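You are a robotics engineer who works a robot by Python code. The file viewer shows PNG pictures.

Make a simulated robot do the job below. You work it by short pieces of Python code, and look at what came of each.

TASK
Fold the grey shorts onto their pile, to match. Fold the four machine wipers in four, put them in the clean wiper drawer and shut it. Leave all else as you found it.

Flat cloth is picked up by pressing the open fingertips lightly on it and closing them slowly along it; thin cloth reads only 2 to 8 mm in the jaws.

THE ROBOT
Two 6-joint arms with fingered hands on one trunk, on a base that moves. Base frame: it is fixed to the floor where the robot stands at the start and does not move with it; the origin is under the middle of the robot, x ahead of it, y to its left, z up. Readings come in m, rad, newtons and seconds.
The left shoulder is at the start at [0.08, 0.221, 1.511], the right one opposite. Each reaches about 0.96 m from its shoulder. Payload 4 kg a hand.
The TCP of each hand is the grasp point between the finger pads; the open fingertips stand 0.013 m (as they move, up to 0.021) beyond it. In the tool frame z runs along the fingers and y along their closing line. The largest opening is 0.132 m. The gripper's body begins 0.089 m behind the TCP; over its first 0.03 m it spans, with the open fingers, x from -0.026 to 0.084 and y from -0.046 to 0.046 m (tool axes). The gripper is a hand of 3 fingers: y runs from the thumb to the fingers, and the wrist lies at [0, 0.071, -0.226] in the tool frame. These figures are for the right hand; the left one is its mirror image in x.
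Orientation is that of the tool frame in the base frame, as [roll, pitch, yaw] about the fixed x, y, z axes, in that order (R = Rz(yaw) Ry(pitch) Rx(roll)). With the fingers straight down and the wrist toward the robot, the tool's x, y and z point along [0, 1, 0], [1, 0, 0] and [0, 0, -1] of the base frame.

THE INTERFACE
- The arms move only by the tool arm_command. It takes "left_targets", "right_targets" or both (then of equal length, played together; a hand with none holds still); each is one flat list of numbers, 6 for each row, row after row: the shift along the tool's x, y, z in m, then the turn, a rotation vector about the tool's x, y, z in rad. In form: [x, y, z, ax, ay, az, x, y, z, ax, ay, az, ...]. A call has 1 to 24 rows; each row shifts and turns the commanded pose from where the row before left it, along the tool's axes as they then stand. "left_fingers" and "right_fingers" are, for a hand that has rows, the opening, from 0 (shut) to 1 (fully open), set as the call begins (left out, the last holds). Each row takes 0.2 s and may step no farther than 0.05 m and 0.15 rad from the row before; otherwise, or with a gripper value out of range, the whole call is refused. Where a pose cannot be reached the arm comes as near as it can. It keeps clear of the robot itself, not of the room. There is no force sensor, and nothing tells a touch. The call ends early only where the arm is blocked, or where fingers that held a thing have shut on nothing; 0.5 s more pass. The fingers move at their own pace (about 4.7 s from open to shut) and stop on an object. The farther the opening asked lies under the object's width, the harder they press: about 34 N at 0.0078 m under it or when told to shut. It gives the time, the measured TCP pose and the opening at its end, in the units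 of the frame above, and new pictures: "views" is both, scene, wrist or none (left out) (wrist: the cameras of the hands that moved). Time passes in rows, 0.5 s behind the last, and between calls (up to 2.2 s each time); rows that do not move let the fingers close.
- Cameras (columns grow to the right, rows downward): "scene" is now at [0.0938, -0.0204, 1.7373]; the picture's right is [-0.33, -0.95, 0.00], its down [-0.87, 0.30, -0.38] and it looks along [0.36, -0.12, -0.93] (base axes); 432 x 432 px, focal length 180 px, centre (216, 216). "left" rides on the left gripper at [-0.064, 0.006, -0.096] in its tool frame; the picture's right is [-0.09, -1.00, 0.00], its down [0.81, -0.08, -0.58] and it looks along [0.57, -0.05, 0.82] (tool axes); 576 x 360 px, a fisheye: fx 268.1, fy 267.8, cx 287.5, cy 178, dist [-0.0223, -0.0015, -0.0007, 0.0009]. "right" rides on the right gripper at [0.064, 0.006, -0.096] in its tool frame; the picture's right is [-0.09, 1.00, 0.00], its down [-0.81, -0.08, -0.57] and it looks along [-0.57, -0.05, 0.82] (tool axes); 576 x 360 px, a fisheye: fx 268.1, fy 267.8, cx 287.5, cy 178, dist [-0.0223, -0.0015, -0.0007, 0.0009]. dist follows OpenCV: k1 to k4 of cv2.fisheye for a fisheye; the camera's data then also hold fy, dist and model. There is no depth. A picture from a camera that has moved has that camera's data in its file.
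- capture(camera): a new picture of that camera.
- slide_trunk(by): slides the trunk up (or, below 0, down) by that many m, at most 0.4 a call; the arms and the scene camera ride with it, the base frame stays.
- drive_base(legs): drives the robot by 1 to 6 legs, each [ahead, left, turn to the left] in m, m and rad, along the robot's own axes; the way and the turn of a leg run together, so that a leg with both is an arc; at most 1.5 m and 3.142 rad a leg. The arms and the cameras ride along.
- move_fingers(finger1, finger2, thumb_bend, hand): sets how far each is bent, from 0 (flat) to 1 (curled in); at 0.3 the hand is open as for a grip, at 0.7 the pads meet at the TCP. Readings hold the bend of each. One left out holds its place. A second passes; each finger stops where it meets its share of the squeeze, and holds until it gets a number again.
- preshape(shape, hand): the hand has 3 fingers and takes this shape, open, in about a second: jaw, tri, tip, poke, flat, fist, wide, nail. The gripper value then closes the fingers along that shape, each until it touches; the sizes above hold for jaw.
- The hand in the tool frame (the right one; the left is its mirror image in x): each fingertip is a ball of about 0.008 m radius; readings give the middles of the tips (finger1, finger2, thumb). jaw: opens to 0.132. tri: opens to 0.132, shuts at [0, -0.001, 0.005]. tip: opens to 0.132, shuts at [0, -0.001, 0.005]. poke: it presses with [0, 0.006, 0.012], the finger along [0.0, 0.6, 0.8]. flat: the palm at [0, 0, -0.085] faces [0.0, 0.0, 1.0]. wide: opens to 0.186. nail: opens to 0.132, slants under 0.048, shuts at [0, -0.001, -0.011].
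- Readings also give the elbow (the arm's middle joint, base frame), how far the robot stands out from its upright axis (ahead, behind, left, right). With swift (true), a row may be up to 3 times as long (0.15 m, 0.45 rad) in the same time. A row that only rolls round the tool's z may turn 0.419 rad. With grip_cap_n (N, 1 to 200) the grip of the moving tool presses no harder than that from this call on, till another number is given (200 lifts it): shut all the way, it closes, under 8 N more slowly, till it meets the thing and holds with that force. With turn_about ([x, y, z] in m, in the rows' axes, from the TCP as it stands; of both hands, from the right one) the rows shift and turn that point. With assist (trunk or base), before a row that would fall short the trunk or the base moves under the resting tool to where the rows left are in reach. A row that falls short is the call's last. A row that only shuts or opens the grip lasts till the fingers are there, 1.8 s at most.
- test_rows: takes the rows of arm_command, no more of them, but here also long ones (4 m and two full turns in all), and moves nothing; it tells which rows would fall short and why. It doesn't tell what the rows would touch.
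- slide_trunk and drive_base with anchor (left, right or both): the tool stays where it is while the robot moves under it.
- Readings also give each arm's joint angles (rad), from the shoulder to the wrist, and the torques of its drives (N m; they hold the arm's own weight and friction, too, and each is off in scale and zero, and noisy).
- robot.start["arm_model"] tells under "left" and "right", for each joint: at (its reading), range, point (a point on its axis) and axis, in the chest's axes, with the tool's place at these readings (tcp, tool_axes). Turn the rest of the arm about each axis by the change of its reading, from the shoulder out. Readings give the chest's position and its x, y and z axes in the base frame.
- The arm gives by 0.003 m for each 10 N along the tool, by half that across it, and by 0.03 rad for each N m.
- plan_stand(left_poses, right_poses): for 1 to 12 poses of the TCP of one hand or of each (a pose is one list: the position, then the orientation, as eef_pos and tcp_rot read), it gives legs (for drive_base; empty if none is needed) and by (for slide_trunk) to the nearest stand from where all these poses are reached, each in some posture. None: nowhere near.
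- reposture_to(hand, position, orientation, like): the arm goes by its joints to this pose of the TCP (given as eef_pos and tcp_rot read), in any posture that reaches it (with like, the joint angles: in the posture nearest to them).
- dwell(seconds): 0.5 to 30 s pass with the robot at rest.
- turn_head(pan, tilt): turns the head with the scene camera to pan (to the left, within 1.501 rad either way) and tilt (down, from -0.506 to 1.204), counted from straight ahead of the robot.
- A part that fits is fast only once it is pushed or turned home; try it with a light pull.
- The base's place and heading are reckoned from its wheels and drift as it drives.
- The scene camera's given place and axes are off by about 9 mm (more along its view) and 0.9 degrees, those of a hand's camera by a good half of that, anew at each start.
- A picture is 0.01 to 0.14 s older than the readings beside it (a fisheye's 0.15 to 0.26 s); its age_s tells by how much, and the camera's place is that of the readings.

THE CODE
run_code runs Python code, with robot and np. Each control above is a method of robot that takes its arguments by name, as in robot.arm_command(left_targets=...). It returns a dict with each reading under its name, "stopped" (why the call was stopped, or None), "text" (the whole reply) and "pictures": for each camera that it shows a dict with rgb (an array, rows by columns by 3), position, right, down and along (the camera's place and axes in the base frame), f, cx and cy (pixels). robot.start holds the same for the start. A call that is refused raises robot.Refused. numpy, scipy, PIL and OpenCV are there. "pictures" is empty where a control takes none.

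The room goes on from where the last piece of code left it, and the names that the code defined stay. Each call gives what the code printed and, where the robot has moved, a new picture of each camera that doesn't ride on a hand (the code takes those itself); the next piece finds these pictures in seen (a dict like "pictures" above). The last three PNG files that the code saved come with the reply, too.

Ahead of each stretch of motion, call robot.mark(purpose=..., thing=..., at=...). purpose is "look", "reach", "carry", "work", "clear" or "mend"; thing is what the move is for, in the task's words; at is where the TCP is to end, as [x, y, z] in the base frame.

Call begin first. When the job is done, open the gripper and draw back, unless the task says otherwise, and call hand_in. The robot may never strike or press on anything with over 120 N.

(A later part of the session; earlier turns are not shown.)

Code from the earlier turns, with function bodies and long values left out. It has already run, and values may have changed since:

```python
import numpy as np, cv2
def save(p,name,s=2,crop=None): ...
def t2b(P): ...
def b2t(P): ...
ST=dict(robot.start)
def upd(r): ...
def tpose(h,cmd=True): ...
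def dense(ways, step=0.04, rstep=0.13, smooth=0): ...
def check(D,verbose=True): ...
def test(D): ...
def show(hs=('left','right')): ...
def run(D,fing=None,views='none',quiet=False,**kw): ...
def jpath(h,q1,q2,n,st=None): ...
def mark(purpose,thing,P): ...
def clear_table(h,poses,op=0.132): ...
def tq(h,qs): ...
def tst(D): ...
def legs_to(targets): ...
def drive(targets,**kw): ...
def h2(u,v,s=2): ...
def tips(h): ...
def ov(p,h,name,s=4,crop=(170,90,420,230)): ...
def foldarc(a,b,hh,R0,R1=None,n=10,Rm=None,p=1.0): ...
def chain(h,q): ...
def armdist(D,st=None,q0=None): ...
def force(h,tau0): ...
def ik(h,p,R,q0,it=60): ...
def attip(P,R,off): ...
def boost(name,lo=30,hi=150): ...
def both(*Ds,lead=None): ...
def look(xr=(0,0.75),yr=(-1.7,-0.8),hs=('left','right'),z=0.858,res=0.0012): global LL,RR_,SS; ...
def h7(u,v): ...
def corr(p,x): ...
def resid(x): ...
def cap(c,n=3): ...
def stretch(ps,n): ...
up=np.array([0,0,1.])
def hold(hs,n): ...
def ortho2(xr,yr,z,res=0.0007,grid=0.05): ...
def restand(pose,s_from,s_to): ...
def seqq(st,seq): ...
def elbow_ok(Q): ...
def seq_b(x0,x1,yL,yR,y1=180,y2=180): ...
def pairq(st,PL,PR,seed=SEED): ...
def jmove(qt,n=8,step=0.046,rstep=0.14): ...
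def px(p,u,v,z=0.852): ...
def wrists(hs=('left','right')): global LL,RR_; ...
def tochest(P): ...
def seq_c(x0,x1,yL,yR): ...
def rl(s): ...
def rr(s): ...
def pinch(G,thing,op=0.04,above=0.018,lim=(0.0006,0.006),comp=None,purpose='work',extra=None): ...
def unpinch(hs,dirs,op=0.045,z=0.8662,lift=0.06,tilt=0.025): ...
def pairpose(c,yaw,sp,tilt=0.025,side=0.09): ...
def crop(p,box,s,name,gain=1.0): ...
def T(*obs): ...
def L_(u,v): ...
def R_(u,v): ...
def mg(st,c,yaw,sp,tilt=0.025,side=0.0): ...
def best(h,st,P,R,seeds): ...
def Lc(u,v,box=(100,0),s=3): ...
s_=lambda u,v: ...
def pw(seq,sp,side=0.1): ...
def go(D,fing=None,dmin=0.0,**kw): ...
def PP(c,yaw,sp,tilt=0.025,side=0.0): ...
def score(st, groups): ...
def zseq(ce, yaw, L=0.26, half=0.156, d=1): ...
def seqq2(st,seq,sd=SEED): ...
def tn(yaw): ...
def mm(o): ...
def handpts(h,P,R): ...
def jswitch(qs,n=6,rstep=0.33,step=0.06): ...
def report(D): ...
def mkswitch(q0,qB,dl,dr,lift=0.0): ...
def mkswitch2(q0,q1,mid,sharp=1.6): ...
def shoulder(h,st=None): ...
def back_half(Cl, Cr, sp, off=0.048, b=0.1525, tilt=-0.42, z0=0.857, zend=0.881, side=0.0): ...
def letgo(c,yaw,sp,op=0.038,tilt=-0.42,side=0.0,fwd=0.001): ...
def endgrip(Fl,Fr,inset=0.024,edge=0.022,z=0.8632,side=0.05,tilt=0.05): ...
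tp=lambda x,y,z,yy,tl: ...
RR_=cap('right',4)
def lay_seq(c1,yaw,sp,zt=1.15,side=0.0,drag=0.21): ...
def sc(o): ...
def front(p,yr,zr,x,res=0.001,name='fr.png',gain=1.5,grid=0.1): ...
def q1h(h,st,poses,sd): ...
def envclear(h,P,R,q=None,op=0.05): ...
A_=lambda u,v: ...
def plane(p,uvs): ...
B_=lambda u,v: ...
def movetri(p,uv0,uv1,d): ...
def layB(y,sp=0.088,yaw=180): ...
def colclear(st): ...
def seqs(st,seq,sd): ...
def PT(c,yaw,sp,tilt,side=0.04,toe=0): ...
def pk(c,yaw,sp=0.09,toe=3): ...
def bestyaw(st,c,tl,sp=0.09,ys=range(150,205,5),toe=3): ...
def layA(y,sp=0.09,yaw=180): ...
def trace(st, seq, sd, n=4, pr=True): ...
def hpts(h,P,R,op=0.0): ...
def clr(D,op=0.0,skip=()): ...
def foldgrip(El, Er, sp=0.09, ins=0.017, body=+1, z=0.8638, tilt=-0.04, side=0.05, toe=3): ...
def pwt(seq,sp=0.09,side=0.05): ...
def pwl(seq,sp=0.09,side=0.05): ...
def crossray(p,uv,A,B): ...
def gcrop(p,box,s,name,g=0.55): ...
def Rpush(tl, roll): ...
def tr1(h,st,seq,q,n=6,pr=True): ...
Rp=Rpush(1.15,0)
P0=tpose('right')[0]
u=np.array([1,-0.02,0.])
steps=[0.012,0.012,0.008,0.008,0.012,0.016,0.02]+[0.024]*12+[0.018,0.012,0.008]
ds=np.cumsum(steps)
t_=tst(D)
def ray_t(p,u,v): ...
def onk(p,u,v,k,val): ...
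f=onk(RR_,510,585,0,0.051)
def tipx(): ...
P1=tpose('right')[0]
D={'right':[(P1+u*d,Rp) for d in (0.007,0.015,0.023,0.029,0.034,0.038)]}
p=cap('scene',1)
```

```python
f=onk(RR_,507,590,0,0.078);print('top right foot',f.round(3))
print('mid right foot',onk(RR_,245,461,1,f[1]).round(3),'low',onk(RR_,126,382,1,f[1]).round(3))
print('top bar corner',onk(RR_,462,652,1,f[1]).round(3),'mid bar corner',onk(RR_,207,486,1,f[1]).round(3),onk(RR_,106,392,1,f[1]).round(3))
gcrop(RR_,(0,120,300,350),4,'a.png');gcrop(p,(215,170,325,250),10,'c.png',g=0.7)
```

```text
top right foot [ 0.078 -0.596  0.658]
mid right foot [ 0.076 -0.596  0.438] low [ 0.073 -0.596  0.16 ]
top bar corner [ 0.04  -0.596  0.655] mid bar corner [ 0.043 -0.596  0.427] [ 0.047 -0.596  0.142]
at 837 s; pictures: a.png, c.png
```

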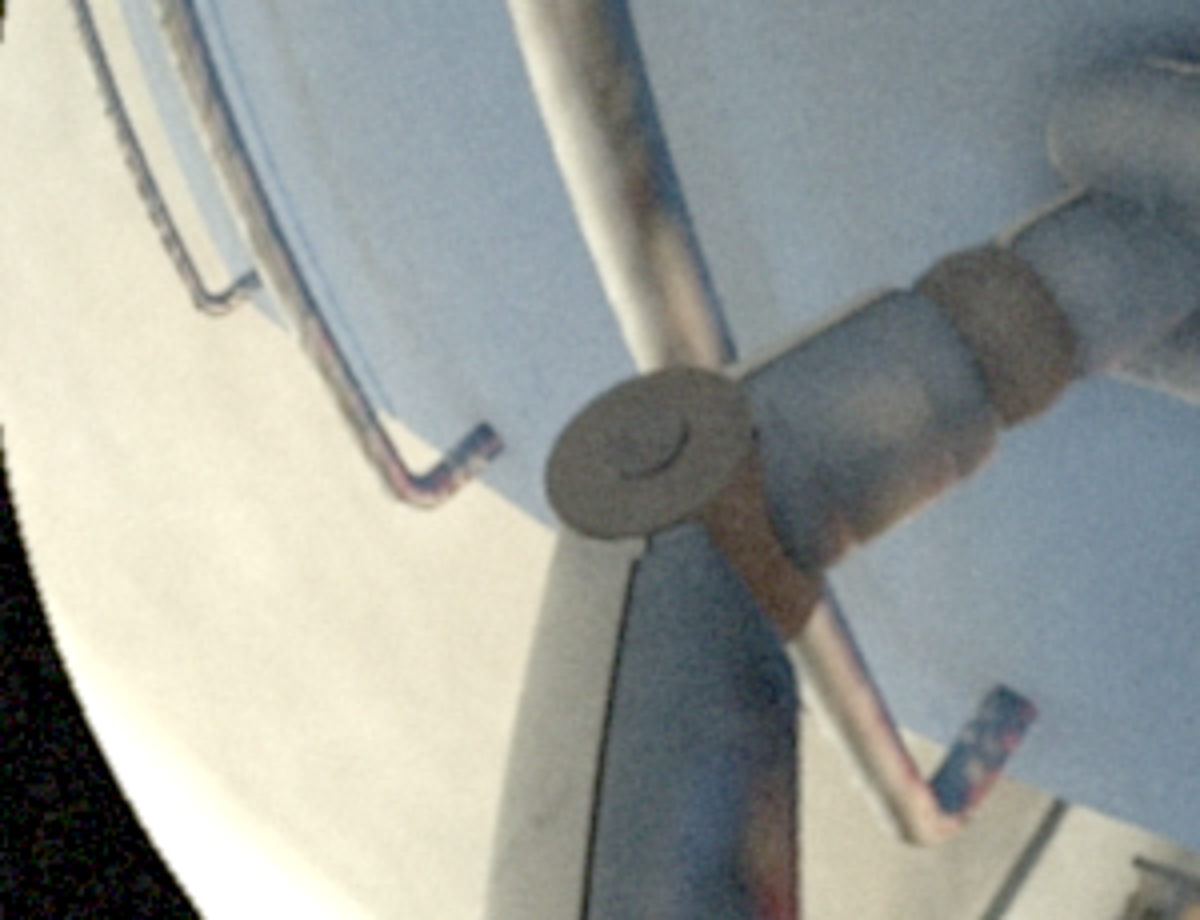

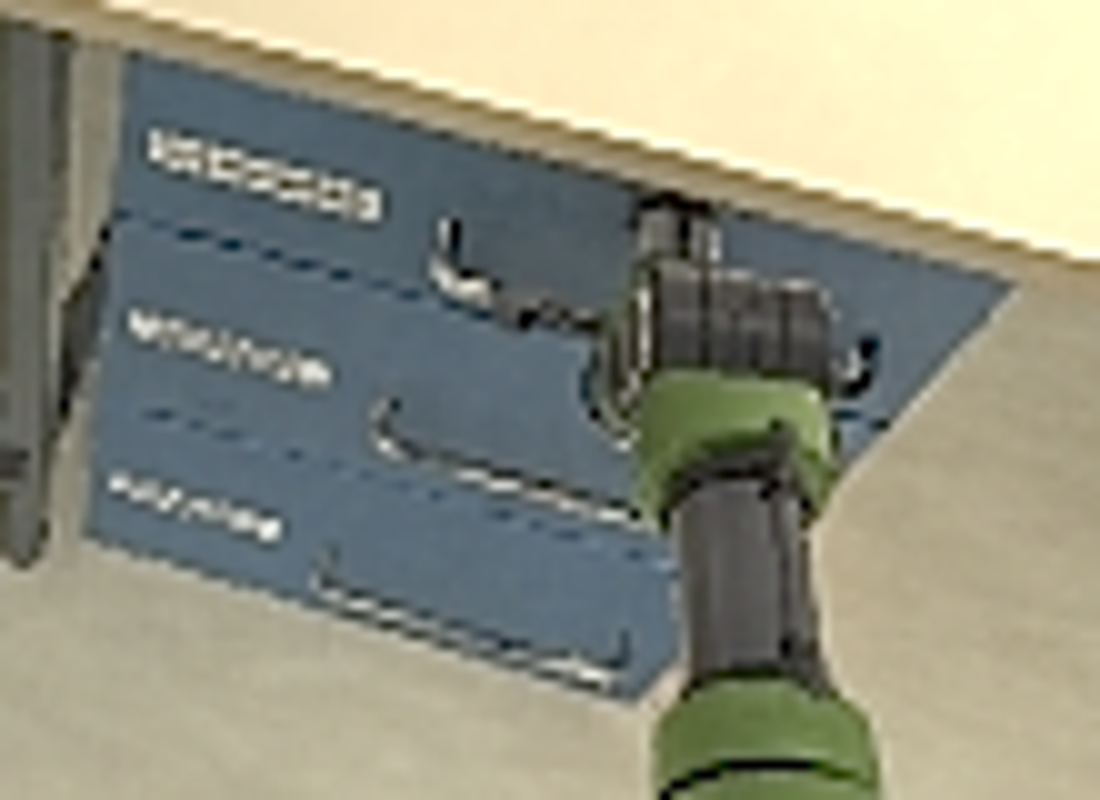

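```python
P1=tpose('right')[0]
mark('clear','clean wiper drawer',(-0.22,-0.44,0.80))
D={'right':[(P1-u*d+up*z,Rp) for d,z in ((0.012,0),(0.035,0),(0.07,0.002),(0.11,0.008))]}
r=run(D)
PLn,RLn=tpose('left')
D=dense({'right':[(np.array([-0.22,-0.44,0.80]),Rpush(1.0,0))],'left':[(PLn+np.array([-0.01,0,0.01]),RLn)]},step=0.03,smooth=1)
r=go(D,fing={'right':0.132,'left':0.132})
wrists(('right',));p=cap('scene',1);gcrop(p,(215,170,325,250),10,'c.png',g=0.7)
```

```text
right at [-0.0324 -0.4372  0.7239] err mm [ 0.6 -0.4  0.9] rot err 0.004 open 0.0 bend [0.72, 0.74, 0.76]
right 7 rows, min margin 0.428 at 6, max dq 0.11 end q [-0.21 -0.38  0.    2.14 -0.06 -1.46  0.19]
left 7 rows, min margin 0.210 at 6, max dq 0.01 end q [-0.46 -0.44  0.    2.36 -0.63 -0.94 -2.49]
every row is in reach armdist 0.304
right at [-0.2202 -0.4403  0.8004] err mm [-0.2 -0.3  0.4] rot err 0.003 open 0.1309 bend [0.3, 0.3, 0.31]
left at [-0.2511 -0.1304  0.8704] err mm [-1.1 -0.4  0.4] rot err 0.001 open 0.1312 bend [0.3, 0.3, 0.3]
at 840 s; pictures: scene, r.png, c.png
```

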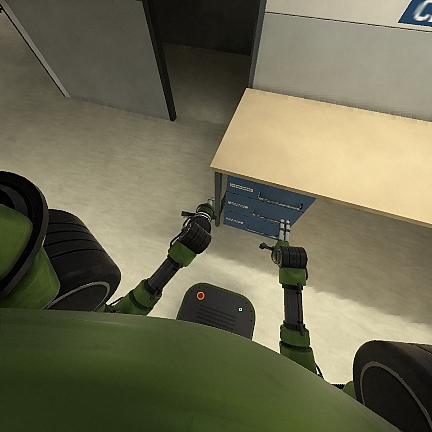

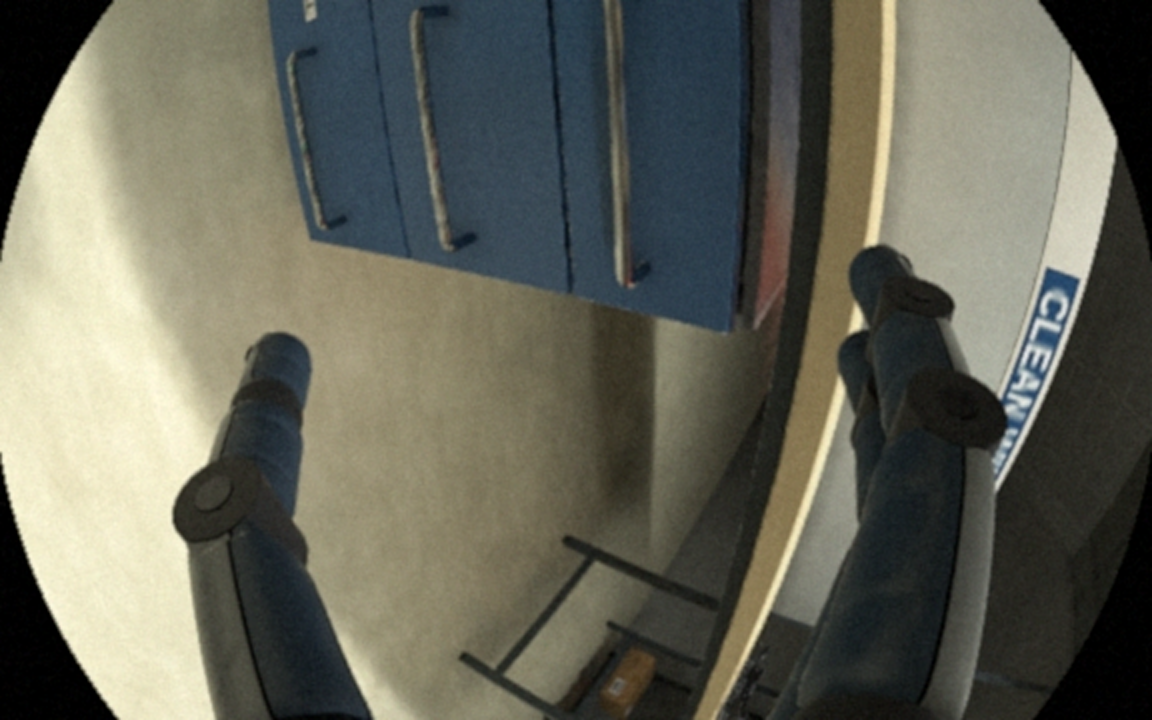

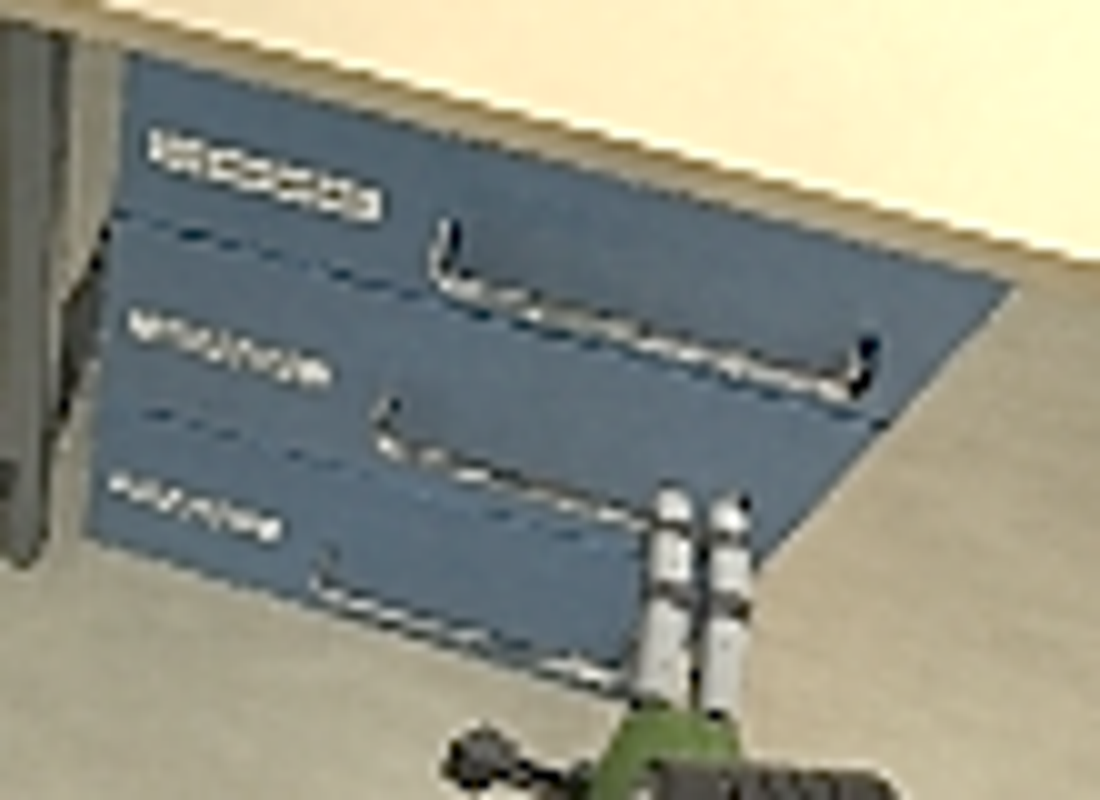

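```python
mark('look','grey shorts',tpose('right')[0])
r=upd(robot.turn_head(pan=-0.7,tilt=0.7))
p=cap('scene',1);save(p,'s.png');gcrop(p,(140,110,340,260),6,'c.png',g=0.9)
```

```text
at 842 s; pictures: scene, s.png, c.png
```

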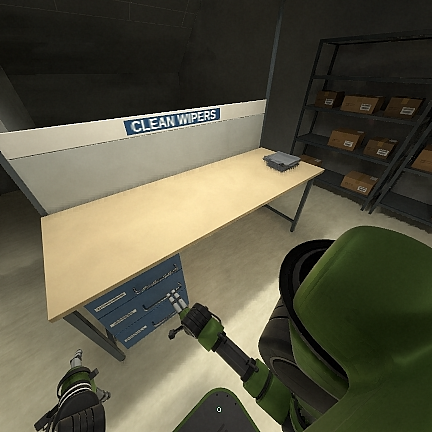

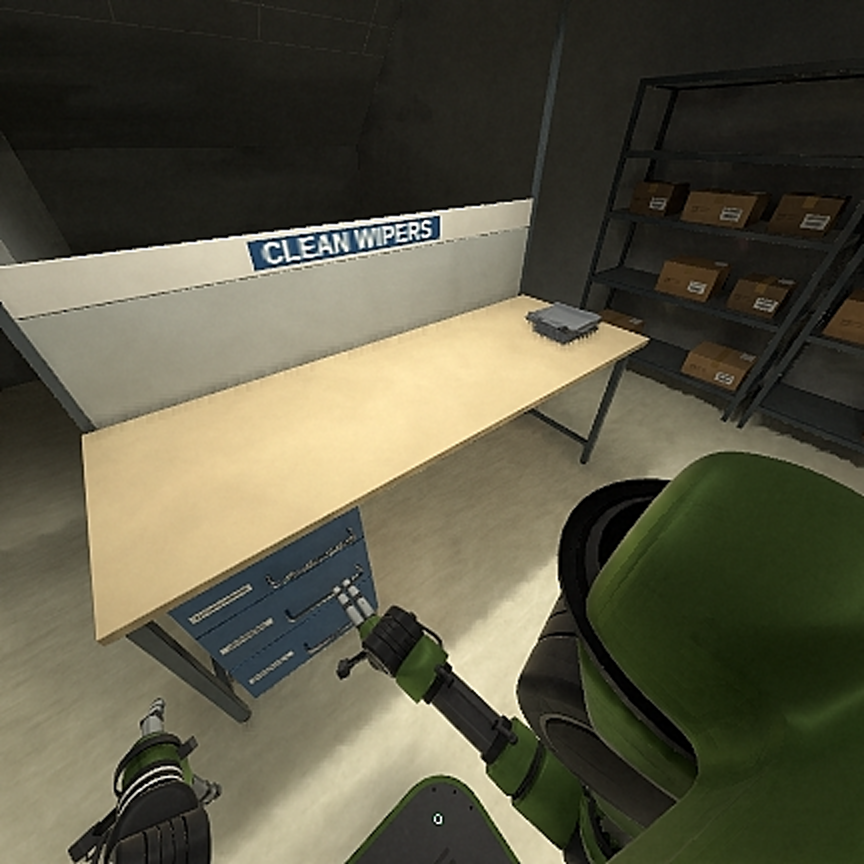

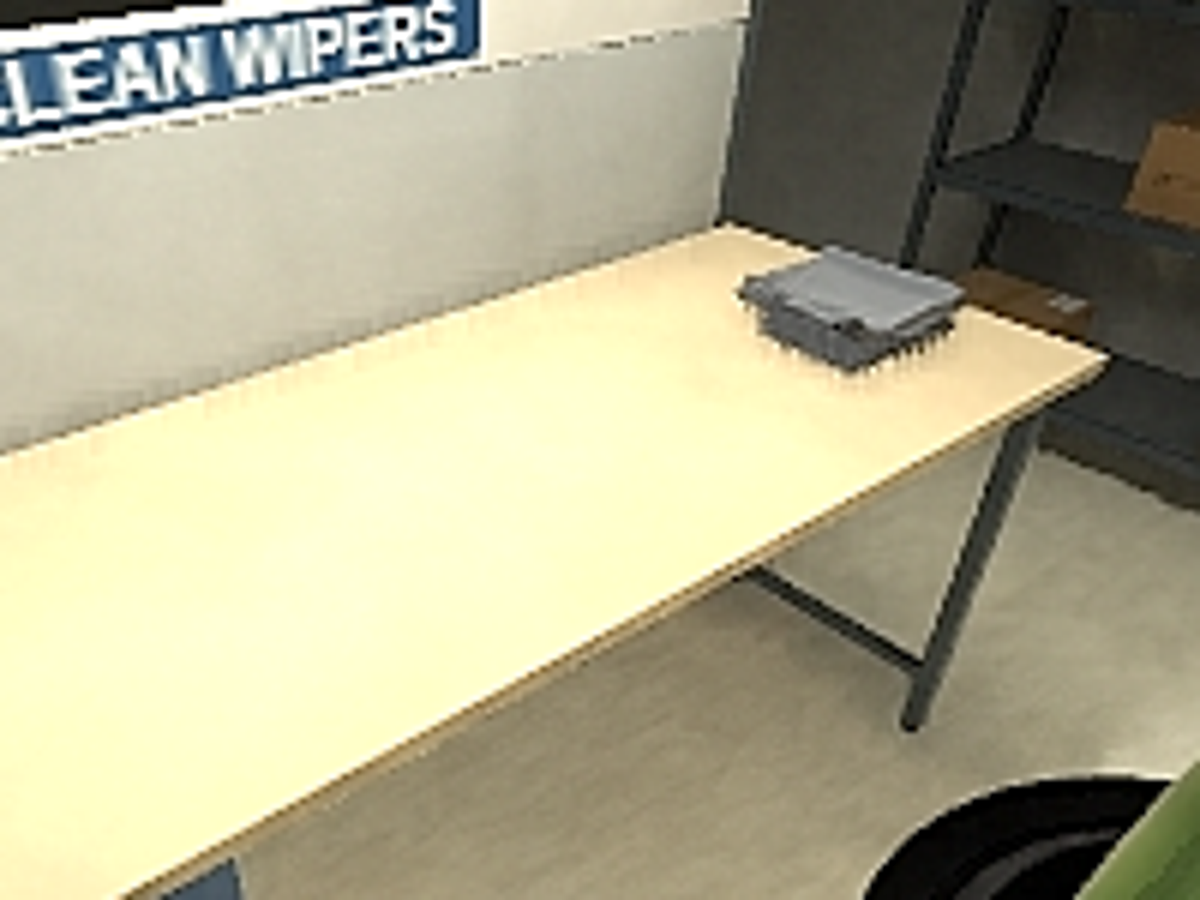

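Request:
hand_in()

```text
Handed in.
```

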